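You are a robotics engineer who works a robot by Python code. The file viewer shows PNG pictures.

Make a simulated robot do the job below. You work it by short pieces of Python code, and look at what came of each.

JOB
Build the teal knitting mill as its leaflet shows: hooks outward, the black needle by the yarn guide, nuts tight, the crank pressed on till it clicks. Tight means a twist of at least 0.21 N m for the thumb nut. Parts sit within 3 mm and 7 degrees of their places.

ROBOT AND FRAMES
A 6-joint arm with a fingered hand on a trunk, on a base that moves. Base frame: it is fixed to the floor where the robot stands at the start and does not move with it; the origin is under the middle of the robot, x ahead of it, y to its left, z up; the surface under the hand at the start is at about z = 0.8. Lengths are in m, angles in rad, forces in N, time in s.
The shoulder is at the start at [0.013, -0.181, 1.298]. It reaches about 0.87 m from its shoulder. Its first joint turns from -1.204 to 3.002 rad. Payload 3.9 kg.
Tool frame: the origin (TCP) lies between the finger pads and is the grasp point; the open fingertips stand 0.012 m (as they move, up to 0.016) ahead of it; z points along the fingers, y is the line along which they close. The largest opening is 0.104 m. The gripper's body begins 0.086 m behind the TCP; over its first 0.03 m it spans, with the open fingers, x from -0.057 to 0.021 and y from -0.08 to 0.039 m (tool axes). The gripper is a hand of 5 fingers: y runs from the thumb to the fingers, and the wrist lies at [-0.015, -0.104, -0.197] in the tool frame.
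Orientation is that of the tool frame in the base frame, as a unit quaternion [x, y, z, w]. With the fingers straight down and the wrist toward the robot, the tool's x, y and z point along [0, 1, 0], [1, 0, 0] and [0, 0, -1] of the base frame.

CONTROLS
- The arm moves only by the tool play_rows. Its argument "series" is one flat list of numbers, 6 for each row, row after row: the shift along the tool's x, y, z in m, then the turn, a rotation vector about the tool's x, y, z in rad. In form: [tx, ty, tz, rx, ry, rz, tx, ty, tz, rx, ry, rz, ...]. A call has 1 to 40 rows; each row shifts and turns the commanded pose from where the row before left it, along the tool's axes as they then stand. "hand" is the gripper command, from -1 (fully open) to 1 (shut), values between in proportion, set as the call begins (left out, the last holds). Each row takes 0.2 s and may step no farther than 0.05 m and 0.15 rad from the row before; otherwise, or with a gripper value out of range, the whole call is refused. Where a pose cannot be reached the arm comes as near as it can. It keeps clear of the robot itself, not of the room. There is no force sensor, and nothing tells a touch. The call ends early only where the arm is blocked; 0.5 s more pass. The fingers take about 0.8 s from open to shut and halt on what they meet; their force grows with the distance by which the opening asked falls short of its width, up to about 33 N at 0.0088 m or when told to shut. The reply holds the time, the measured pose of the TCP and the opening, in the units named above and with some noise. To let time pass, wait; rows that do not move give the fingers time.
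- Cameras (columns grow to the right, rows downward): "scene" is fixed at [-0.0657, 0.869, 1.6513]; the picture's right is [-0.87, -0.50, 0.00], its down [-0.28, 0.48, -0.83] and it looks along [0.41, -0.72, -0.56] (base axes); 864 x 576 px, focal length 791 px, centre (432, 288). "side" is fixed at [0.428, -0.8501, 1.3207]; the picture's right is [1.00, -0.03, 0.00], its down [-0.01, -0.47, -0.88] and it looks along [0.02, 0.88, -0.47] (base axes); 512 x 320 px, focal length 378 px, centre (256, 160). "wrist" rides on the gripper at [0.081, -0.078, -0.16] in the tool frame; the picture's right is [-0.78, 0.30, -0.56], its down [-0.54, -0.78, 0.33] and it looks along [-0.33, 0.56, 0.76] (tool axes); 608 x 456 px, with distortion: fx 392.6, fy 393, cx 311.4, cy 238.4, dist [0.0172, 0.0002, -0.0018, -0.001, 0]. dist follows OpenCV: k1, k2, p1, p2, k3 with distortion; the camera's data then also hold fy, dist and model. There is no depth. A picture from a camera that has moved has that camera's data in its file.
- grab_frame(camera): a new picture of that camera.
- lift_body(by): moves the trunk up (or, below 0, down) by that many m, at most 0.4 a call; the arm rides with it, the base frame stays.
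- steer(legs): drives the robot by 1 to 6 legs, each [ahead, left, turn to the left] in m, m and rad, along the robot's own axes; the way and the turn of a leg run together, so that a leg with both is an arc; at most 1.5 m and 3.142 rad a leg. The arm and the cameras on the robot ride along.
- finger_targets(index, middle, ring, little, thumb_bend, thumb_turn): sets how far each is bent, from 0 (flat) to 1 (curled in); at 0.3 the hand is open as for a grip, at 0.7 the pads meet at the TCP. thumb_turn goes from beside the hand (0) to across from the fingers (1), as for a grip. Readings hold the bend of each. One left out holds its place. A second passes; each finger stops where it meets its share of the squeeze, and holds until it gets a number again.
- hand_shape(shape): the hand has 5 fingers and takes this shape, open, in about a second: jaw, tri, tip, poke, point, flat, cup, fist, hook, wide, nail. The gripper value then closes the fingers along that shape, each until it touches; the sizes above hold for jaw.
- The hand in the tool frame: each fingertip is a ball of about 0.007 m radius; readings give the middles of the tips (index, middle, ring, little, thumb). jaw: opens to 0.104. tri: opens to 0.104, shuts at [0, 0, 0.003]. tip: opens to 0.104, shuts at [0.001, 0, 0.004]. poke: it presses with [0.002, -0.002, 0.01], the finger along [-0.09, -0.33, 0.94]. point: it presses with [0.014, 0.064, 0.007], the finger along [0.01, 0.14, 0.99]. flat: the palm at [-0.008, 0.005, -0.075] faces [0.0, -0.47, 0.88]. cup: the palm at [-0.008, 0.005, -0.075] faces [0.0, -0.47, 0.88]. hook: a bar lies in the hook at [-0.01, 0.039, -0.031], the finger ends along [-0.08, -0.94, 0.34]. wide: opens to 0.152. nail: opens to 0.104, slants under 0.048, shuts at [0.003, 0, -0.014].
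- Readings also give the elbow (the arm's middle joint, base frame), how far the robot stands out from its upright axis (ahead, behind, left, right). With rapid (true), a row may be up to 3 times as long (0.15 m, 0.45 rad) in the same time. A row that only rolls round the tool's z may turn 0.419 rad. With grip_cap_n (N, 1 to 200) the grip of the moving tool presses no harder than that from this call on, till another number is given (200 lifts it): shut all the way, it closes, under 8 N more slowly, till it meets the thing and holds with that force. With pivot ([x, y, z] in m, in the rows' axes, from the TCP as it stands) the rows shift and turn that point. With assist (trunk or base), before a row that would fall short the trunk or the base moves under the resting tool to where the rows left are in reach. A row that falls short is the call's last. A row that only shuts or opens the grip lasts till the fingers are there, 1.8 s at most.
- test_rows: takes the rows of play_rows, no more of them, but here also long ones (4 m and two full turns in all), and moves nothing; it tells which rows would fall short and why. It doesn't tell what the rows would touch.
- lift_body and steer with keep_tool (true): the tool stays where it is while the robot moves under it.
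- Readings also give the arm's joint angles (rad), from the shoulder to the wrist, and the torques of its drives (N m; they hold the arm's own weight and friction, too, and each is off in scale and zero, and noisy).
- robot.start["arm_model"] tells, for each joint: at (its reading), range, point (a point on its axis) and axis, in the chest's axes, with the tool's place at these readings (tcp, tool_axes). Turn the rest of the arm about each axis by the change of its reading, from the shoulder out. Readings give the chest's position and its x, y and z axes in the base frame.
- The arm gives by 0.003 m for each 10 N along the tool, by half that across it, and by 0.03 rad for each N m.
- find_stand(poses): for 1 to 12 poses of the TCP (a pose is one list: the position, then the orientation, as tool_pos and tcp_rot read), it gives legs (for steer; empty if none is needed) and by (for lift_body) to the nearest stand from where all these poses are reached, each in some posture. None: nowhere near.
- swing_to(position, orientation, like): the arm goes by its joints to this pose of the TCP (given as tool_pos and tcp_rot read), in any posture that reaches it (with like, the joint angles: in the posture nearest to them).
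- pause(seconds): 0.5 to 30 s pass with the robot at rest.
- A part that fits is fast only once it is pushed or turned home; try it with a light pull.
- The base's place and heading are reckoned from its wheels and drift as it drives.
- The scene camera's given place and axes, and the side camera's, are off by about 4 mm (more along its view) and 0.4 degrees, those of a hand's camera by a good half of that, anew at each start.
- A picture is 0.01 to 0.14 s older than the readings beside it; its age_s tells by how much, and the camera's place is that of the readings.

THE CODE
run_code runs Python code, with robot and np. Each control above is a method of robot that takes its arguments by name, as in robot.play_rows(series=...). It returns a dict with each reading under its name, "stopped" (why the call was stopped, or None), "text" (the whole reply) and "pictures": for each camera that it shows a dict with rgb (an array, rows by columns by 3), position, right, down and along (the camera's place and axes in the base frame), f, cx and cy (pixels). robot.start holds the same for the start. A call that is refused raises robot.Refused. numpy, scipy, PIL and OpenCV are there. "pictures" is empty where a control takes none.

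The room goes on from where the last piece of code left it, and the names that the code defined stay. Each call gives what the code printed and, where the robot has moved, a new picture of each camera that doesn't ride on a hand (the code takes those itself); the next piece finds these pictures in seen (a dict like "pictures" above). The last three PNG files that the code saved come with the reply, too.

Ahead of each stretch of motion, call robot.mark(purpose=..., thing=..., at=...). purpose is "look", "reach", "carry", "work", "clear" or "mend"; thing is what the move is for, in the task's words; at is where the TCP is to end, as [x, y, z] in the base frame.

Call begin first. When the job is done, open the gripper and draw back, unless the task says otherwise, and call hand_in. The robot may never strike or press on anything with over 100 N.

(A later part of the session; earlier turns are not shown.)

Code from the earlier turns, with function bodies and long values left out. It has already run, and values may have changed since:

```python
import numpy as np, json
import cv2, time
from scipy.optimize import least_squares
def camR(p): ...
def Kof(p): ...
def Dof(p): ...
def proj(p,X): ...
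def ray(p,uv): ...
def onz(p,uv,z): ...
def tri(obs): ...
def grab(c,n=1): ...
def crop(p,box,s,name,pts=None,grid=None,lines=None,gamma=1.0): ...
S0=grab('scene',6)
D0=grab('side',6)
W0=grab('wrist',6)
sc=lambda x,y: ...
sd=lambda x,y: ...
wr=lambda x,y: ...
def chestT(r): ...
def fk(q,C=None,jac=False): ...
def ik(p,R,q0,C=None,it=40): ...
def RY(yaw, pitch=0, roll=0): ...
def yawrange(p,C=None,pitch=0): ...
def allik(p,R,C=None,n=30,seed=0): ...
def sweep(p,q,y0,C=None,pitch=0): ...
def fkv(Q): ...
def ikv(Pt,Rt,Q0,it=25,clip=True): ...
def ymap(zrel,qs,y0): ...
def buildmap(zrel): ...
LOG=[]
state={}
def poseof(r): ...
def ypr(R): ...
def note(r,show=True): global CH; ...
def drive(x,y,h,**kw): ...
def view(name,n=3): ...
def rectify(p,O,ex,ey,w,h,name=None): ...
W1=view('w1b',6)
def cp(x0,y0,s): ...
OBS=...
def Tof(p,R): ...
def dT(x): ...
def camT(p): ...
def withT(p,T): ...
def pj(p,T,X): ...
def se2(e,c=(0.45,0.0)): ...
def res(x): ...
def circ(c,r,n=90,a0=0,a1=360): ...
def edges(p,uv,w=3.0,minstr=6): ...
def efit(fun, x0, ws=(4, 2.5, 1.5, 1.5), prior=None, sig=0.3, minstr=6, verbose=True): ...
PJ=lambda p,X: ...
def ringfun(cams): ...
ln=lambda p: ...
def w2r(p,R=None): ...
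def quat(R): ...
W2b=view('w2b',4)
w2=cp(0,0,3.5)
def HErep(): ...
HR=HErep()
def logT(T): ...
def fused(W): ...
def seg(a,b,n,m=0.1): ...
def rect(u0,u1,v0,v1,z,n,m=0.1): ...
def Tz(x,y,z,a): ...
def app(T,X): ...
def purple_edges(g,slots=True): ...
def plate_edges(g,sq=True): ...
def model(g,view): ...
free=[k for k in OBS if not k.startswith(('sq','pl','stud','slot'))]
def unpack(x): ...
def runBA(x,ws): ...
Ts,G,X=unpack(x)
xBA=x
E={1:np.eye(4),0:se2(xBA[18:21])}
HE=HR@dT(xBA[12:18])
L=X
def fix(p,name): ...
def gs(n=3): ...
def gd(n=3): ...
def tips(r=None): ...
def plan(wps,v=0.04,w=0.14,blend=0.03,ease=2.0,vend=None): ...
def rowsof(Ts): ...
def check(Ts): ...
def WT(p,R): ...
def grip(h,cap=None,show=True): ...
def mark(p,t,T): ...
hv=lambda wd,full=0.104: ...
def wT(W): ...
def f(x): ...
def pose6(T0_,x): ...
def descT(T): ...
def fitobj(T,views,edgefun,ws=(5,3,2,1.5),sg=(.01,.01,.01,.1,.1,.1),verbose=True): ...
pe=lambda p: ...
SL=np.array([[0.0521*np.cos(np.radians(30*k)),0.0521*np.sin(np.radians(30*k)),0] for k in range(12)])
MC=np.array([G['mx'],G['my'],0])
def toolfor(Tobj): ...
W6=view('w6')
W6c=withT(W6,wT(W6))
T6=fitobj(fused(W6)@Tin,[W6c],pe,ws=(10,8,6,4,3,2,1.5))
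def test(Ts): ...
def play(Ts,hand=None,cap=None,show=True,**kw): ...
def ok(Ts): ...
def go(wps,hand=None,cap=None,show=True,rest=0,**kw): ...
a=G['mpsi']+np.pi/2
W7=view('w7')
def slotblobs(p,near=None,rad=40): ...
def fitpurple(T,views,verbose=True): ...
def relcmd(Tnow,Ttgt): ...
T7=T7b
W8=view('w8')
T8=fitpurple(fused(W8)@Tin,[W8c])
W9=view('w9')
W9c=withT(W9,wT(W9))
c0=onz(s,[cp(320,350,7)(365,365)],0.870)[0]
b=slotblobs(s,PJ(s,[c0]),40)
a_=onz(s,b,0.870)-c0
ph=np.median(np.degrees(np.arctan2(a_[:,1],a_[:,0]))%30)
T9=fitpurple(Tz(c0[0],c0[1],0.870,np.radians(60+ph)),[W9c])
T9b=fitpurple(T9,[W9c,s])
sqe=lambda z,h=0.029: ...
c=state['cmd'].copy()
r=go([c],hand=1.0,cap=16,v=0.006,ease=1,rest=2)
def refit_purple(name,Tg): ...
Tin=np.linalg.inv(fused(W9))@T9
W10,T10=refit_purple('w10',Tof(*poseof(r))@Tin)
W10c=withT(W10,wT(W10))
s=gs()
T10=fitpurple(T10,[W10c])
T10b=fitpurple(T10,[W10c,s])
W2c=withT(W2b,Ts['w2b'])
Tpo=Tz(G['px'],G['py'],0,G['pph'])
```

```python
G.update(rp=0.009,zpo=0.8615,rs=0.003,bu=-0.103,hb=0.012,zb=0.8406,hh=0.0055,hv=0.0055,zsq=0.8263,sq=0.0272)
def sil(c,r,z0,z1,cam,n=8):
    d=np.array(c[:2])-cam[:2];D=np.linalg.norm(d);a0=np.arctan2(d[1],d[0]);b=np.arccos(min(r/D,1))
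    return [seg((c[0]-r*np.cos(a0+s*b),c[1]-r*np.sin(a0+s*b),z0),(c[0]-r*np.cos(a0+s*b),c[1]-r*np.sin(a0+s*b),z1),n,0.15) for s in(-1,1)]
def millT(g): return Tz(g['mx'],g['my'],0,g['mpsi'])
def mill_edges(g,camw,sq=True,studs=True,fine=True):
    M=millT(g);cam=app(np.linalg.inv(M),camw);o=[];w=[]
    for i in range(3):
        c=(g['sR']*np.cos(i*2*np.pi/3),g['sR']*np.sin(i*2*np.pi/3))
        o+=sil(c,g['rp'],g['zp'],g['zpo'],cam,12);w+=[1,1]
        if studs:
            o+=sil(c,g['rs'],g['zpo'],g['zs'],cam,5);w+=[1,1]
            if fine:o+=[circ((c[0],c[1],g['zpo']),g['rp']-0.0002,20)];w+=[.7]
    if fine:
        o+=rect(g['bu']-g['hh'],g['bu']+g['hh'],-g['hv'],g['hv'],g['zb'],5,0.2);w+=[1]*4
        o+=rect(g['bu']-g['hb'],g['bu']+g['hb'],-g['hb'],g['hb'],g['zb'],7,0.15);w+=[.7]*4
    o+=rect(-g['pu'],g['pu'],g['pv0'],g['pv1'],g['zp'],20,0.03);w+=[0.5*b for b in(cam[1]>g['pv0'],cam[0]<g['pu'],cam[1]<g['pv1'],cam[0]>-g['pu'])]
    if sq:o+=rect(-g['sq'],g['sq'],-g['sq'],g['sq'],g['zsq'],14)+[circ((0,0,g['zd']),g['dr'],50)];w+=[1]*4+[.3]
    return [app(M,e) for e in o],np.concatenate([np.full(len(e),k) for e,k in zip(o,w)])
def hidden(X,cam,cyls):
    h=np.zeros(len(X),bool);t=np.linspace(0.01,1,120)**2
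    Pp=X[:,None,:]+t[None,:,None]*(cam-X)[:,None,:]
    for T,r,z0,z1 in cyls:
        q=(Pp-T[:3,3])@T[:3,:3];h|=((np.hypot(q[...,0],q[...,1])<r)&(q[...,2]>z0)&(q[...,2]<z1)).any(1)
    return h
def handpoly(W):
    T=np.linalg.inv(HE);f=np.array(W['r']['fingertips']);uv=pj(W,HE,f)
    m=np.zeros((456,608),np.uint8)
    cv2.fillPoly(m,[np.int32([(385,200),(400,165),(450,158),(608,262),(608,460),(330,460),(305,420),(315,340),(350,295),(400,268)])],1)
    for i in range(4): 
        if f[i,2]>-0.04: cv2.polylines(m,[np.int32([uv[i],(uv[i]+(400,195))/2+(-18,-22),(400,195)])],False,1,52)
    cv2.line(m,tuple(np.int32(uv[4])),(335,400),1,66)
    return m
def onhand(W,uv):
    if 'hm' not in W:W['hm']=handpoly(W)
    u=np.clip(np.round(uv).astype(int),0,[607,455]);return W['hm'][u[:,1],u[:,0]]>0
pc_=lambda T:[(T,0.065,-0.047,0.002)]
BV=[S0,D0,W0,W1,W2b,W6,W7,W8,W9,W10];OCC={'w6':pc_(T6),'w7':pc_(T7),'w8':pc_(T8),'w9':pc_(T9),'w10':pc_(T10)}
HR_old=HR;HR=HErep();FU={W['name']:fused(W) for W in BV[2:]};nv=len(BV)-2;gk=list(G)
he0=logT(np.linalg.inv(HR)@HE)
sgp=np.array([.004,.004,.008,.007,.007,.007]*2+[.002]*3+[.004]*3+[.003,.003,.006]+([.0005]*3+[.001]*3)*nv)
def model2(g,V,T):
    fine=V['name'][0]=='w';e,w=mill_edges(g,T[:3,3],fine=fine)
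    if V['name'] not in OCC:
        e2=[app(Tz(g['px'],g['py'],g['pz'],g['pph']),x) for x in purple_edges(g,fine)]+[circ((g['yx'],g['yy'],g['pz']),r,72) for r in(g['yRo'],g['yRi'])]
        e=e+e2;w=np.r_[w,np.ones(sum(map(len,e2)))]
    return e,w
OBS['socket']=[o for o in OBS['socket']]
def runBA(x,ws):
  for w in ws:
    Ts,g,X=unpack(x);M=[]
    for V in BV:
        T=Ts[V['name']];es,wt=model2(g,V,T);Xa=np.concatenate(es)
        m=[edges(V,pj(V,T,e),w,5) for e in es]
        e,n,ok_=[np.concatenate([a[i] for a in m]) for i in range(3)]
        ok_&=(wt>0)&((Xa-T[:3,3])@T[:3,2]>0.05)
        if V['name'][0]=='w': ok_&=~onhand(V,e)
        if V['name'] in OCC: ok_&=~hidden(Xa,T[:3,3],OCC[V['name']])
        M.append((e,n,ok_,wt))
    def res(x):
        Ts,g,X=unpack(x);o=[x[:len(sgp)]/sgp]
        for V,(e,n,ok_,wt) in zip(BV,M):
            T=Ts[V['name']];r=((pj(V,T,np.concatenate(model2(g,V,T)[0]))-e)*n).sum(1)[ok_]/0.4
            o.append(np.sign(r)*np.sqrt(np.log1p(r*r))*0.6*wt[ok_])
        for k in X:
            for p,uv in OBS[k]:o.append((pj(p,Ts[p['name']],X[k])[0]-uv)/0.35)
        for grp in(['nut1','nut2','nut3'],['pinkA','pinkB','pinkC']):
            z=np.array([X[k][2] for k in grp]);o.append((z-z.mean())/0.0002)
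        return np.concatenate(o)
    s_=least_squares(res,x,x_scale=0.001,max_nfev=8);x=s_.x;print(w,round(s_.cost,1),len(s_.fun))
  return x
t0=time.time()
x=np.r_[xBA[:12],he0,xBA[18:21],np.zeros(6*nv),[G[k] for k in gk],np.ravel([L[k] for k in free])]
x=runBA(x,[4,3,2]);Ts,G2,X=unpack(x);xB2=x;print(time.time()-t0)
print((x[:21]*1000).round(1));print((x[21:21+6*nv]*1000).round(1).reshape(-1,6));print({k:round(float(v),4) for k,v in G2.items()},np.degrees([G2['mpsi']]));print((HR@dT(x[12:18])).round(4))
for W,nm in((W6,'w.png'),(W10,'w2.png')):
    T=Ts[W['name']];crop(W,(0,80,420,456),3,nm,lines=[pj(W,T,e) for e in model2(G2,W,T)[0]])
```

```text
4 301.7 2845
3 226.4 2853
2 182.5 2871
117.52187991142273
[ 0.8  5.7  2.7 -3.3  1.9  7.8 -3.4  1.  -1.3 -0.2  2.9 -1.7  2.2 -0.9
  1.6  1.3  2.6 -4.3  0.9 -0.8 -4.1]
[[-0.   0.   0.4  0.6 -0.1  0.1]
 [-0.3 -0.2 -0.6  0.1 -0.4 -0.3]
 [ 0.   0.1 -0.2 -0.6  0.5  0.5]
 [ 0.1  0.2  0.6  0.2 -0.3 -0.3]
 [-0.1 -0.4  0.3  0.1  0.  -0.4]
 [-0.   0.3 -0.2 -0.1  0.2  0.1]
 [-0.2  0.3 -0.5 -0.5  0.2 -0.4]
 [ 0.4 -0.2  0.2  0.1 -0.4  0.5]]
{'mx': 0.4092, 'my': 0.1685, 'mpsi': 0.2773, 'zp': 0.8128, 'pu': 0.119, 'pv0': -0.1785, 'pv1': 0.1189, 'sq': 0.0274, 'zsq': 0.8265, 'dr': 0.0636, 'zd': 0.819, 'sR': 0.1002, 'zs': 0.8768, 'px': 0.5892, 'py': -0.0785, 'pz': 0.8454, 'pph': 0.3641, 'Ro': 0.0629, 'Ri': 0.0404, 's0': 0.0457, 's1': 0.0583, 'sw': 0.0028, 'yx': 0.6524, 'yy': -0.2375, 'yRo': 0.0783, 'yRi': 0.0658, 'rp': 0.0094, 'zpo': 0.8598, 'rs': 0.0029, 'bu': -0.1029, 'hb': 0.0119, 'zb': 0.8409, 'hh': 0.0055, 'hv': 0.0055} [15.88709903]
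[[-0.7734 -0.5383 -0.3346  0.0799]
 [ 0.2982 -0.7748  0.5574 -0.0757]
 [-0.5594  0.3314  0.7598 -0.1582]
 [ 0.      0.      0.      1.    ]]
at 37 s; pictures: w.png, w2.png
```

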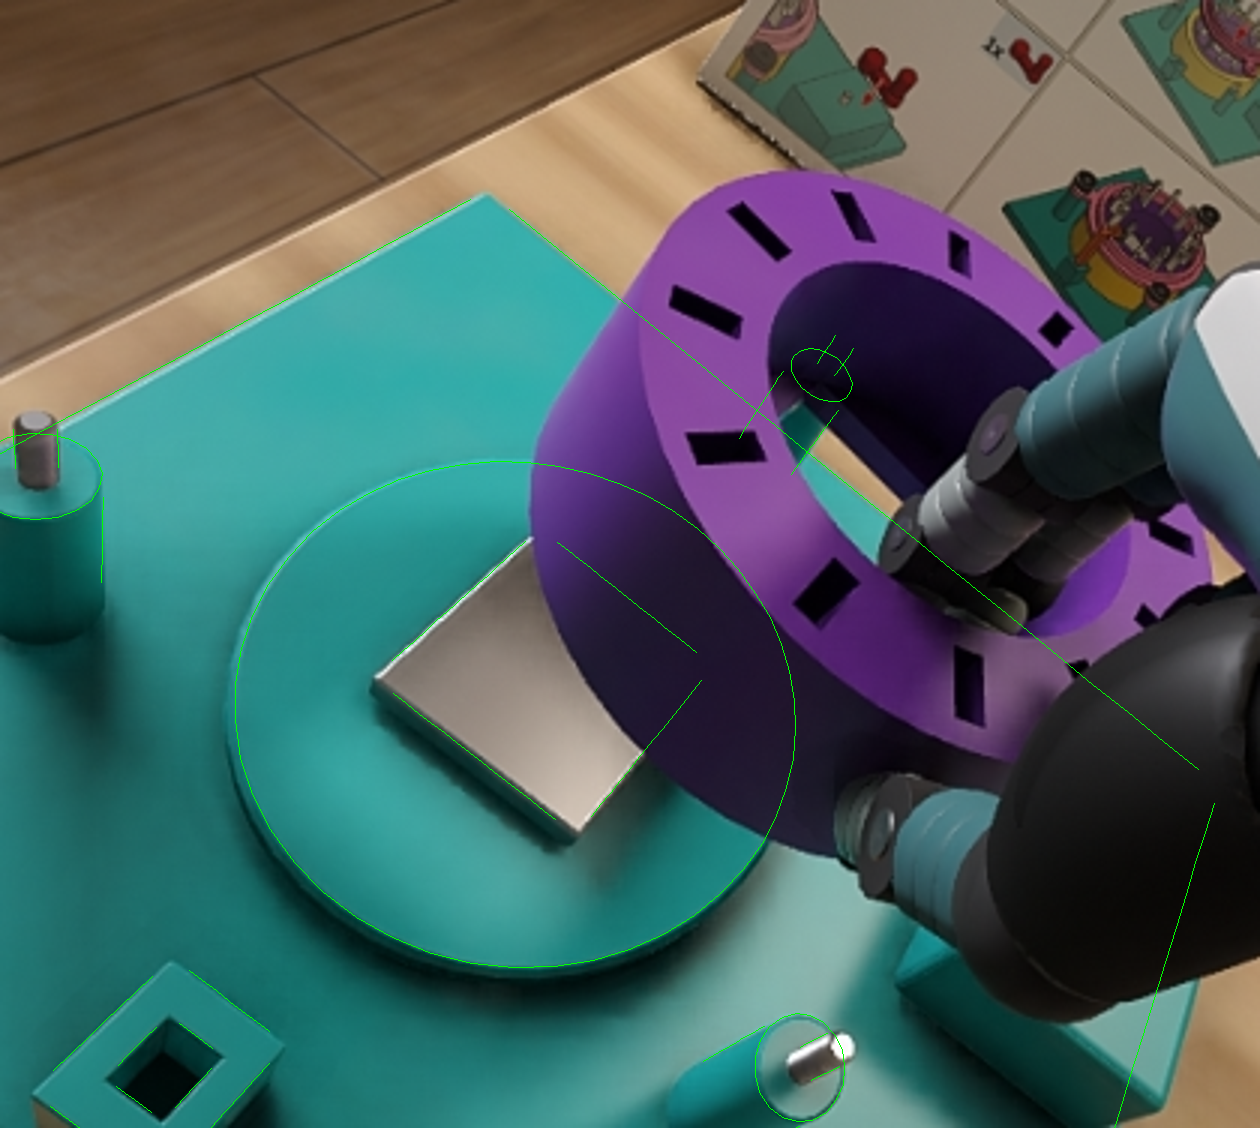

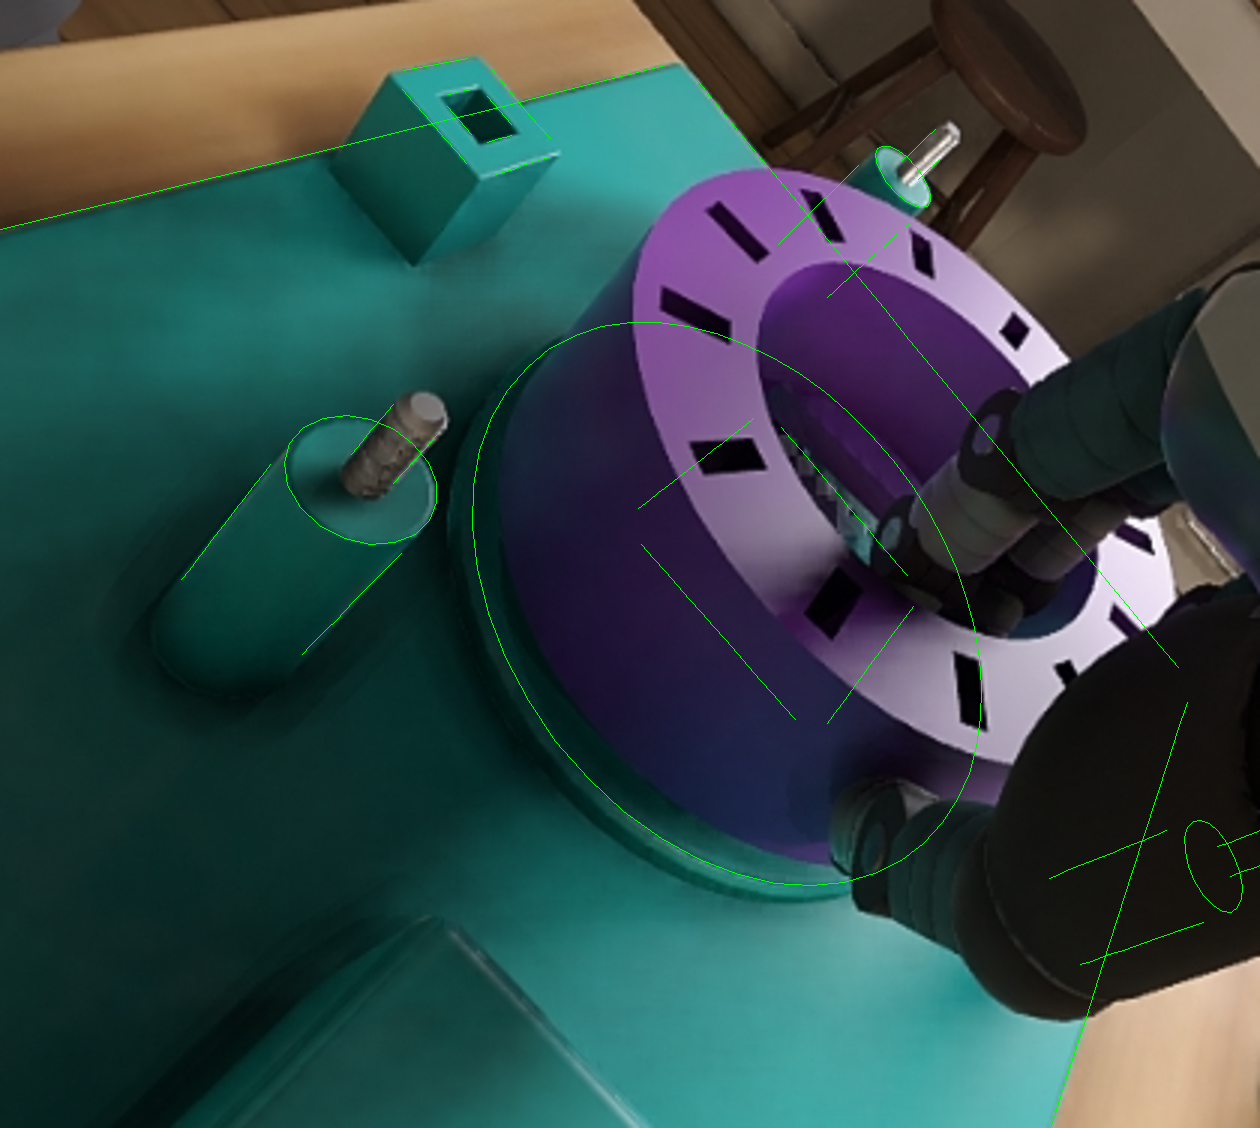

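```python
G=G2;L=X;HE=HR@dT(xB2[12:18]);TS=Ts['scene'];TD=Ts['side'];MC=np.array([G['mx'],G['my'],0]);ZPT=G['zd']+0.045
def locate(W,occ=(),extra=None,sg=(.0006,.0012),ws=(3,2),verbose=True,**kw):
    F=E[W['stand']]@fused(W);x=np.zeros(6);sgv=np.array([sg[0]]*3+[sg[1]]*3)
    T=F@HE;es,wt=mill_edges(G,T[:3,3],**kw)
    if extra is not None: es=es+extra;wt=np.r_[wt,np.full(sum(map(len,extra)),1.3)]
    Xa=np.concatenate(es);vis=(wt>0)&((Xa-T[:3,3])@T[:3,2]>0.05)&~hidden(Xa,T[:3,3],occ)
    for w in ws:
        T=F@dT(x)@HE;m=[edges(W,pj(W,T,e),w,5) for e in es];e,n,k=[np.concatenate([a[i] for a in m]) for i in range(3)]
        k&=vis&~onhand(W,e)
        def rs(x):
            r=((pj(W,F@dT(x)@HE,Xa[k])-e[k])*n[k]).sum(1)/0.4
            return np.r_[x/sgv,np.sign(r)*np.sqrt(np.log1p(r*r))*0.6*wt[k]]
        x=least_squares(rs,x,x_scale=0.001).x
    r=((pj(W,F@dT(x)@HE,Xa[k])-e[k])*n[k]).sum(1)
    if verbose:print(' locate n',k.sum(),'med',np.median(np.abs(r)).round(2),'corr',(x*1000).round(1))
    W['Tt']=F@dT(x);return withT(W,W['Tt']@HE)
def meas_purple(W,Tg):
    Wc=withT(W,wT(W));s=gs();Tb=fitpurple(Tg,[Wc,s],False);Tb=fitpurple(Tb,[Wc],False)
    Wl=locate(W,pc_(Tb));T=camT(Wl)@np.linalg.inv(camT(Wc))@Tb;T=fitobj(T,[Wl],pe,ws=(2,1.5))
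    print(descT(T),'bottom err mm',((app(T,[0,0,-0.045])-[MC[0],MC[1],G['zd']])*1000).round(1),'yaw err',round(np.degrees(np.arctan2(T[1,0],T[0,0])-a),2))
    crop(Wl,(60,80,460,430),3,'w.png',lines=[PJ(Wl,app(T,e)) for e in pe(Wl)]+[PJ(Wl,e) for e in mill_edges(G,Wl['position'],False)[0]])
    crop(s,(320,350,460,480),7,'s.png',lines=[PJ(s,app(T,e)) for e in pe(s)])
    return T
a=G['mpsi']+np.pi/2
T10=meas_purple(W10,T10)
c=relcmd(T10,Tz(MC[0],MC[1],0.8735,a));mark('mend','purple needle cylinder',c)
Tin=np.linalg.inv(W10['Tt'])@T10
r=go([c],v=0.004,w=0.035,ease=1.5,rest=2);print(r['fingertips'],r['joint torques'])
W11=view('w11');T11=meas_purple(W11,fused(W11)@Tin)
```

```text
 locate n 147 med 0.2 corr [ 0.4 -0.2  0.2  0.1 -0.5  0.7]
n 194 med res px 0.087
[0.4078 0.1677 0.8747] yaw 110.43  zaxis tilt(x,y) deg [-2.93 -0.94] bottom err mm [ 0.9 -0.  10.8] yaw err 4.54
t 38.0 stop None p [0.4438 0.1316 0.8617] ypr [121.1  -16.55  -1.87] w 0.0148 q [0.356, 0.379, 0.0, 1.494, 1.323, -1.745, -1.401]
  err(tool axes) mm [-0.7 -2.4  0.1] deg [ 0.27 -0.03  0.06]
[[0.0082, 0.0141, 0.005], [-0.0079, 0.015, 0.0042], [-0.0253, -0.0046, -0.0664], [-0.0368, -0.0046, -0.0699], [0.0018, -0.0186, 0.0033]] [15.45, 5.35, -0.14, 6.23, 0.81, -0.04, 0.11]
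 locate n 152 med 0.2 corr [ 0.2 -0.3 -0.  -0.1 -0.   0. ]
n 65 med res px 0.365
[0.4047 0.179  0.8685] yaw 106.31  zaxis tilt(x,y) deg [-2.49  0.96] bottom err mm [-2.6  9.8  4.6] yaw err 0.43
at 38 s; pictures: scene, side, w.png, s.png
```

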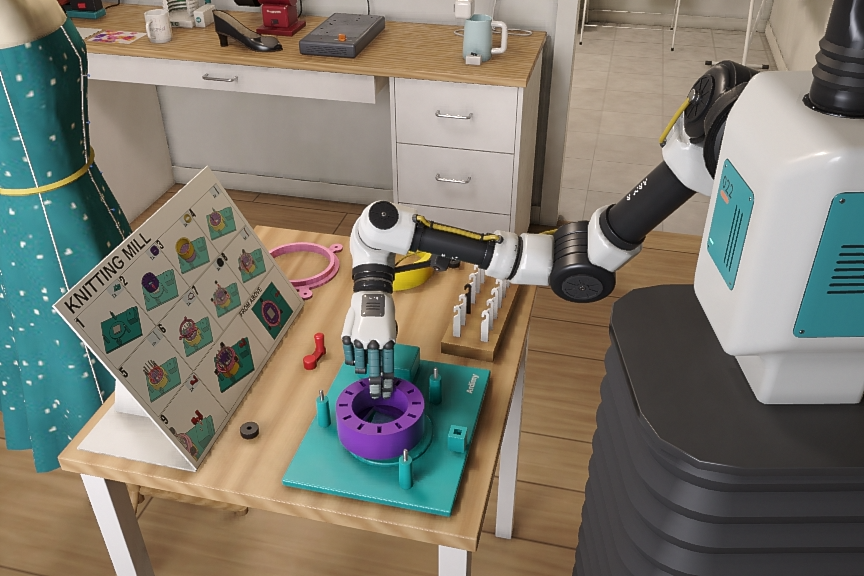

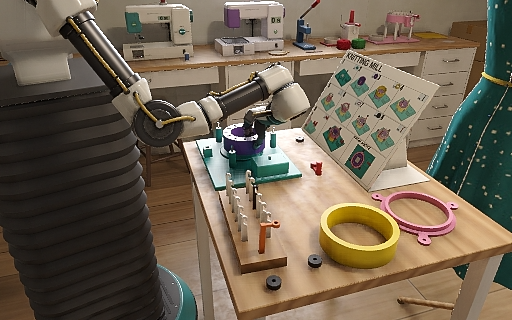

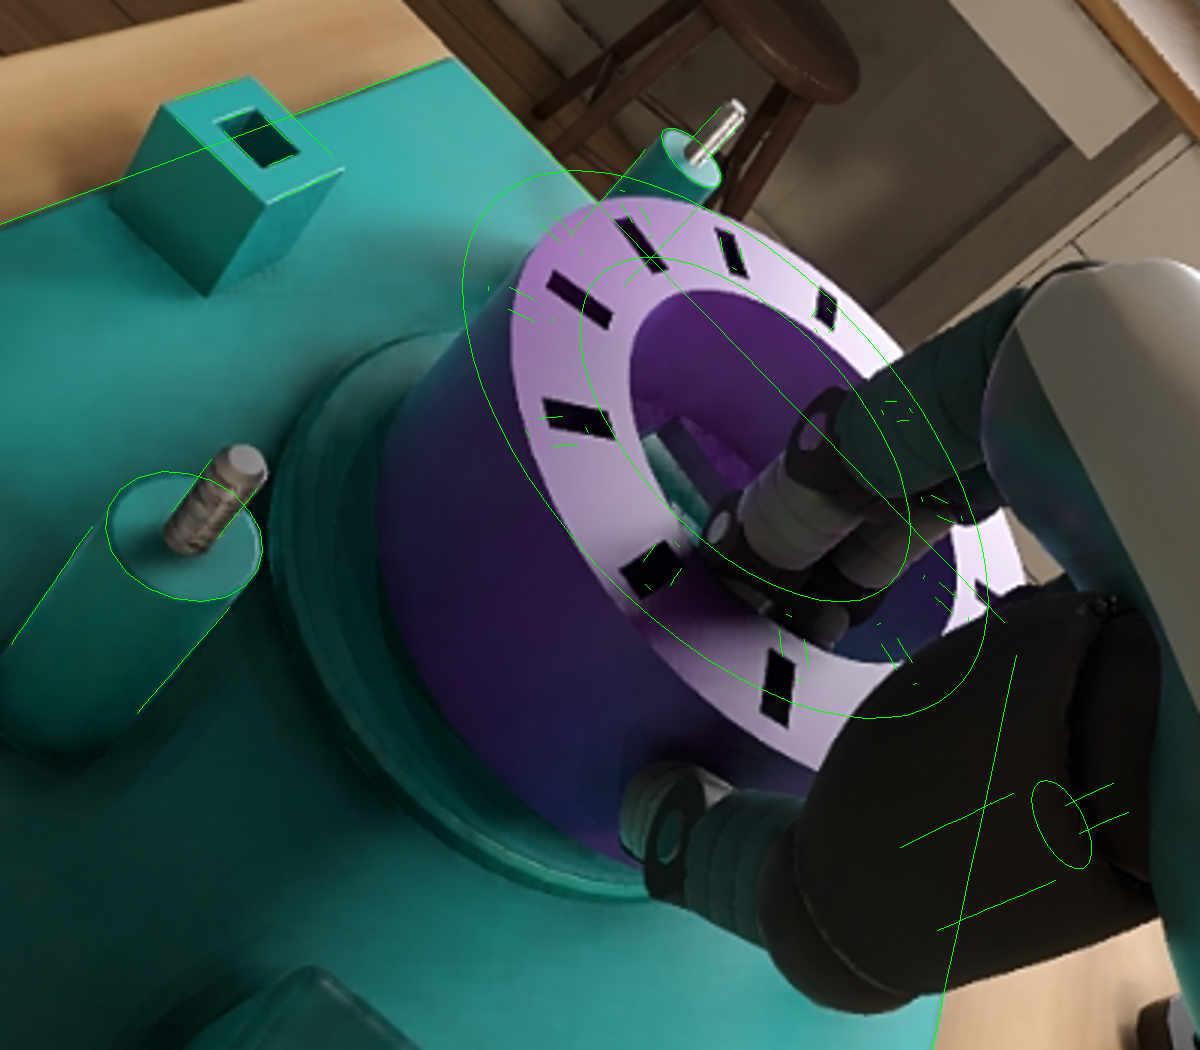

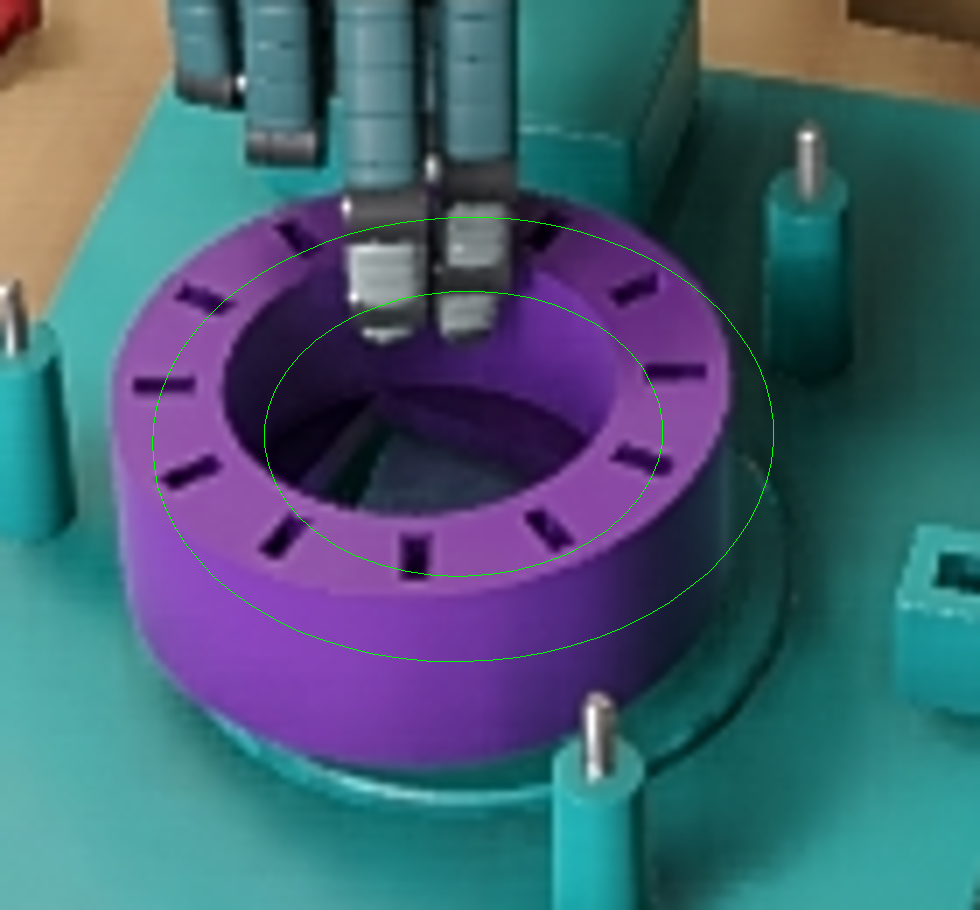

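```python
def find_purple(W,s,z0=0.872):
    Wc=withT(W,wT(W));img=s['rgb'].astype(int)
    b=slotblobs(s,PJ(s,[[MC[0],MC[1],z0]]),65);Pw=onz(s,b,z0)
    cf=least_squares(lambda c:np.linalg.norm(Pw[:,:2]-c,axis=1)-0.052,Pw[:,:2].mean(0),loss='cauchy',f_scale=0.002).x
    ang=np.arctan2(Pw[:,1]-cf[1],Pw[:,0]-cf[0]);ph=np.angle(np.exp(12j*ang).sum())/12
    # the pinch point stays at the same place on the wall
    piv=tips()[[0,1,4]].mean(0);yg=np.arctan2(cf[1]-piv[1],cf[0]-piv[0])-state.get('pinchang',np.radians(29))
    ph+=np.round((yg-ph)/(np.pi/6))*np.pi/6
    return fitpurple(Tz(cf[0],cf[1],z0,ph),[Wc,s],False)
s=gs();T11=meas_purple(W11,find_purple(W11,s))
for i in range(4):
    r=note(robot.pause(seconds=0.5),False);W=view('wp%d'%i,1);s=gs(1);T=find_purple(W,s)
    print(r['time'],descT(T),[r['fingertips'][k] for k in(0,1,4)],r['joint torques'][0])
W12=W;T12=meas_purple(W,T)
```

```text
locate n 158 med 0.21 corr [ 0.2 -0.3 -0.1 -0.  -0.   0.1]
n 170 med res px 0.072
[0.4176 0.1752 0.8737] yaw 91.90  zaxis tilt(x,y) deg [ 0.14 -0.78] bottom err mm [8.3 7.3 9.7] yaw err -13.99
38.5 [0.4177 0.1753 0.8738] yaw 91.88  zaxis tilt(x,y) deg [ 0.15 -0.84] [[0.0082, 0.0141, 0.005], [-0.0079, 0.015, 0.0042], [0.0016, -0.0198, 0.0028]] 15.37
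39.0 [0.4172 0.1751 0.8737] yaw 92.67  zaxis tilt(x,y) deg [ 0.11 -0.73] [[0.0082, 0.0141, 0.005], [-0.0079, 0.015, 0.0042], [0.001, -0.018, 0.0031]] 15.47
39.5 [0.4172 0.1751 0.8737] yaw 92.67  zaxis tilt(x,y) deg [ 0.1  -0.71] [[0.0082, 0.0141, 0.005], [-0.0079, 0.015, 0.0042], [0.001, -0.018, 0.0031]] 15.36
40.0 [0.4172 0.1751 0.8737] yaw 92.67  zaxis tilt(x,y) deg [ 0.1 -0.7] [[0.0082, 0.0141, 0.005], [-0.0079, 0.015, 0.0042], [0.001, -0.018, 0.0031]] 15.32
 locate n 157 med 0.22 corr [ 0.3 -0.2 -0.1 -0.1  0.2 -0.6]
n 167 med res px 0.083
[0.4171 0.1748 0.8737] yaw 92.69  zaxis tilt(x,y) deg [ 0.1  -0.74] bottom err mm [7.8 6.9 9.7] yaw err -13.19
at 40 s; pictures: scene, side, w.png, s.png
```

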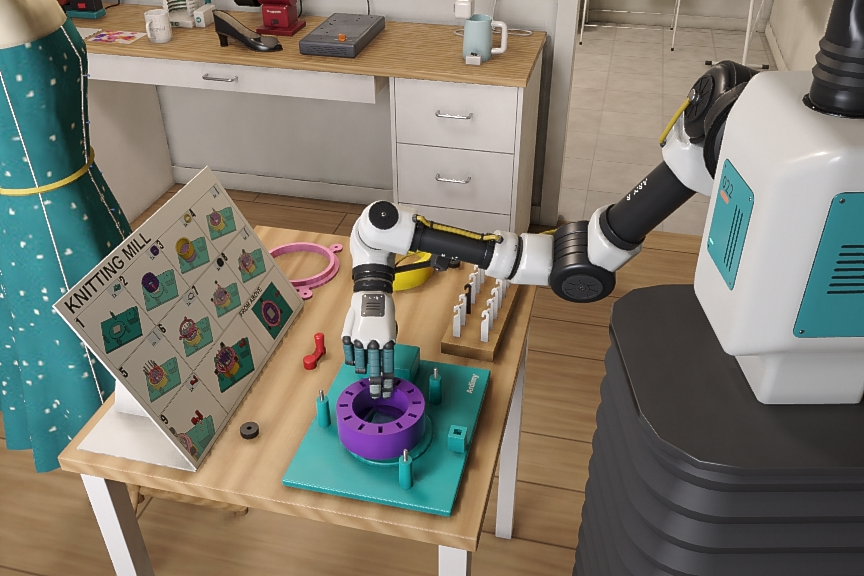

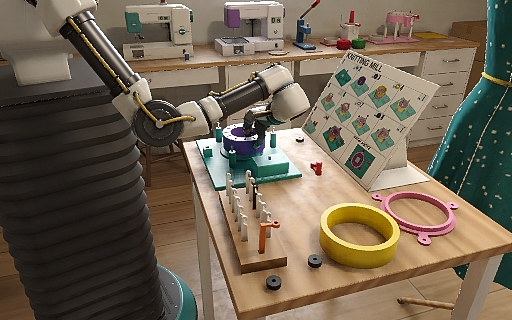

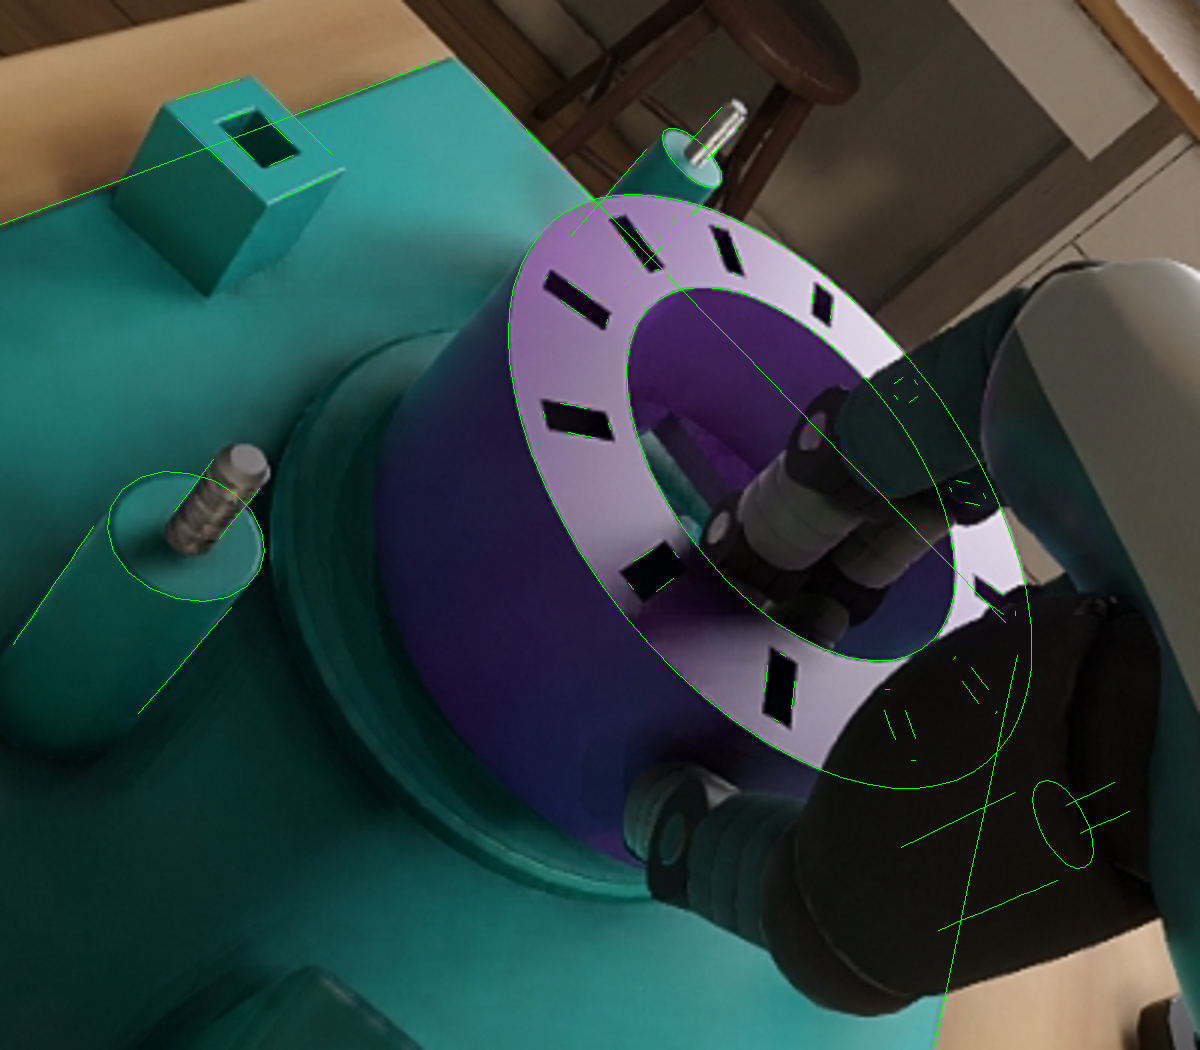

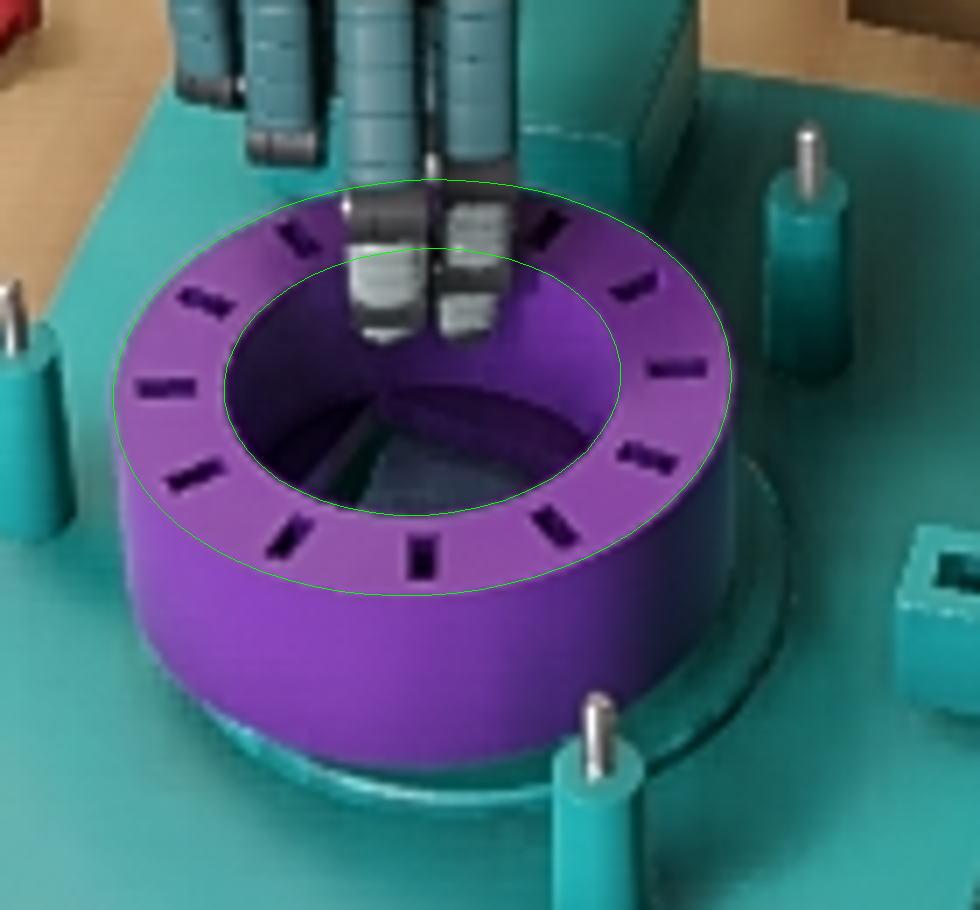

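```python
c=relcmd(T12,Tz(MC[0],MC[1],0.8735,a));mark('mend','purple needle cylinder',c)
Tin=np.linalg.inv(W12['Tt'])@T12
r=go([c],v=0.004,w=0.06,ease=2,rest=2);print(r['fingertips'],r['joint torques'])
W13=view('w13');T13=meas_purple(W13,find_purple(W13,gs()))
```

```text
t 41.9 stop None p [0.4443 0.132  0.8616] ypr [133.97 -16.11  -1.56] w 0.0151 q [0.485, 0.314, 0.0, 1.323, 1.25, -1.95, -1.587]
  err(tool axes) mm [ 0.2 -2.3  0.7] deg [ 0.03 -0.09  0.29]
[[0.0082, 0.0141, 0.005], [-0.0079, 0.015, 0.0042], [-0.0253, -0.0046, -0.0664], [-0.0368, -0.0046, -0.0699], [0.0001, -0.0188, 0.0027]] [17.62, 3.47, -0.25, 6.66, 0.68, -0.25, 0.16]
 locate n 144 med 0.19 corr [ 0.7 -0.4  0.2 -0.1  0.1 -0.6]
n 174 med res px 0.077
[0.4074 0.1675 0.8729] yaw 107.53  zaxis tilt(x,y) deg [-1.01 -0.82] bottom err mm [-1.  -0.3  8.9] yaw err 1.65
at 42 s; pictures: scene, side, w.png, s.png
```

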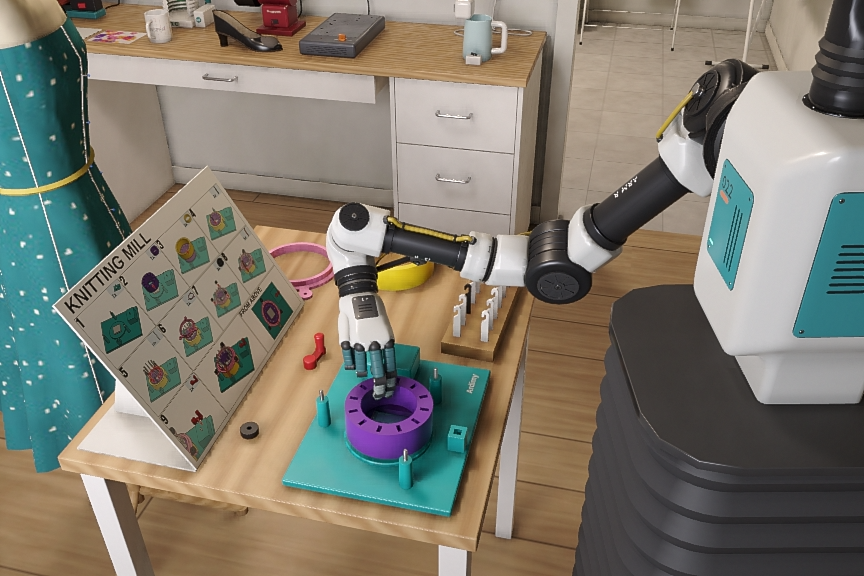

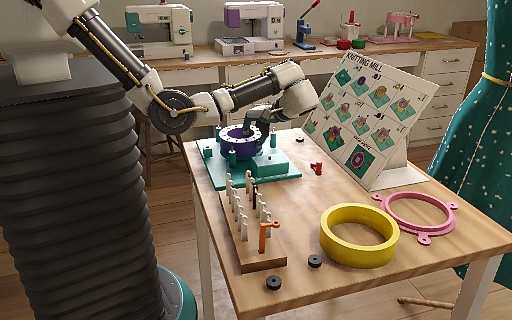

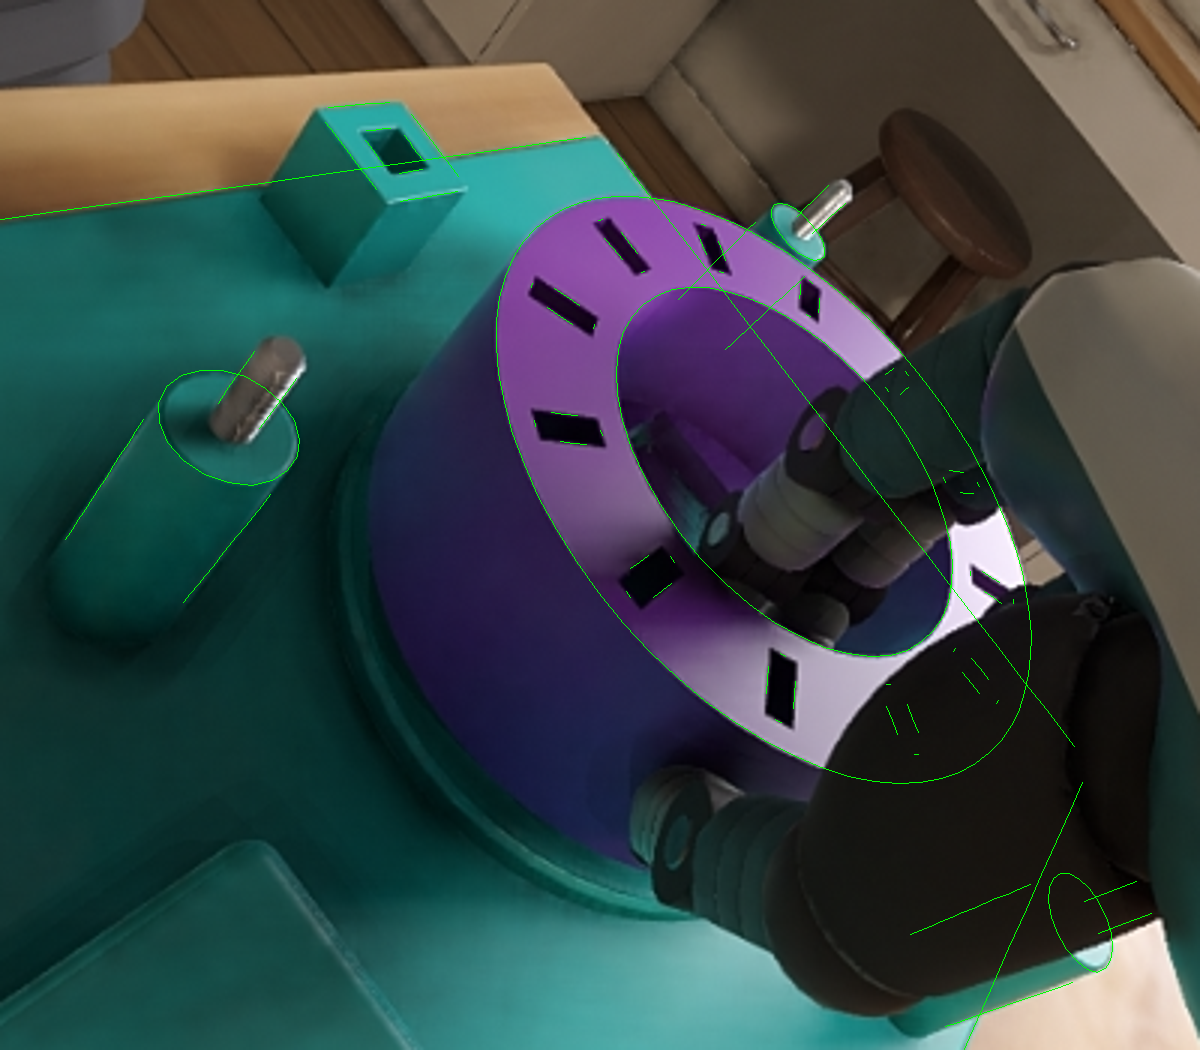

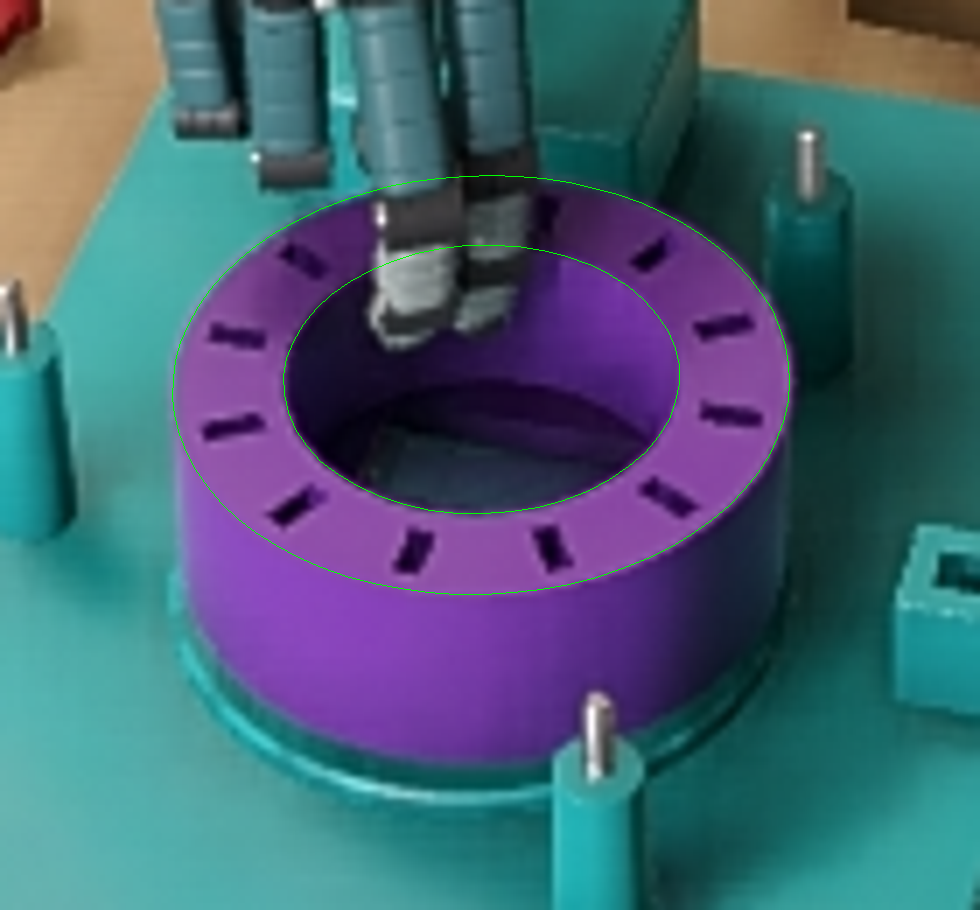

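```python
c1=relcmd(T13,Tz(MC[0],MC[1],0.8729,a));c2=relcmd(T13,Tz(MC[0],MC[1],0.868,a));mark('carry','purple needle cylinder',c2)
r=play([c1,c1]+[relcmd(T13,Tz(MC[0],MC[1],z,a)) for z in(0.872,0.8705,0.869,0.868,0.868)]);print(r['fingertips'],r['joint torques'])
W14=view('w14');T14=meas_purple(W14,find_purple(W14,gs(),0.868))
```

```text
t 43.4 stop None p [0.4454 0.1324 0.8568] ypr [132.19 -16.14  -0.31] w 0.0147 q [0.489, 0.311, 0.0, 1.302, 1.239, -1.937, -1.574]
  err(tool axes) mm [-0.7 -2.1  0.5] deg [ 0.11 -0.13  0.07]
[[0.0082, 0.0141, 0.005], [-0.0079, 0.015, 0.0042], [-0.0253, -0.0046, -0.0664], [-0.0368, -0.0046, -0.0699], [0.0001, -0.0188, 0.0027]] [17.91, 4.69, -0.39, 6.35, 0.67, -0.26, 0.1]
 locate n 148 med 0.19 corr [ 0.9 -0.3  0.4  0.1  0.1 -0.4]
n 170 med res px 0.083
[0.41   0.1682 0.8684] yaw 105.89  zaxis tilt(x,y) deg [0.24 0.06] bottom err mm [ 0.6 -0.3  4.4] yaw err 0.0
at 43 s; pictures: scene, side, w.png, s.png
```

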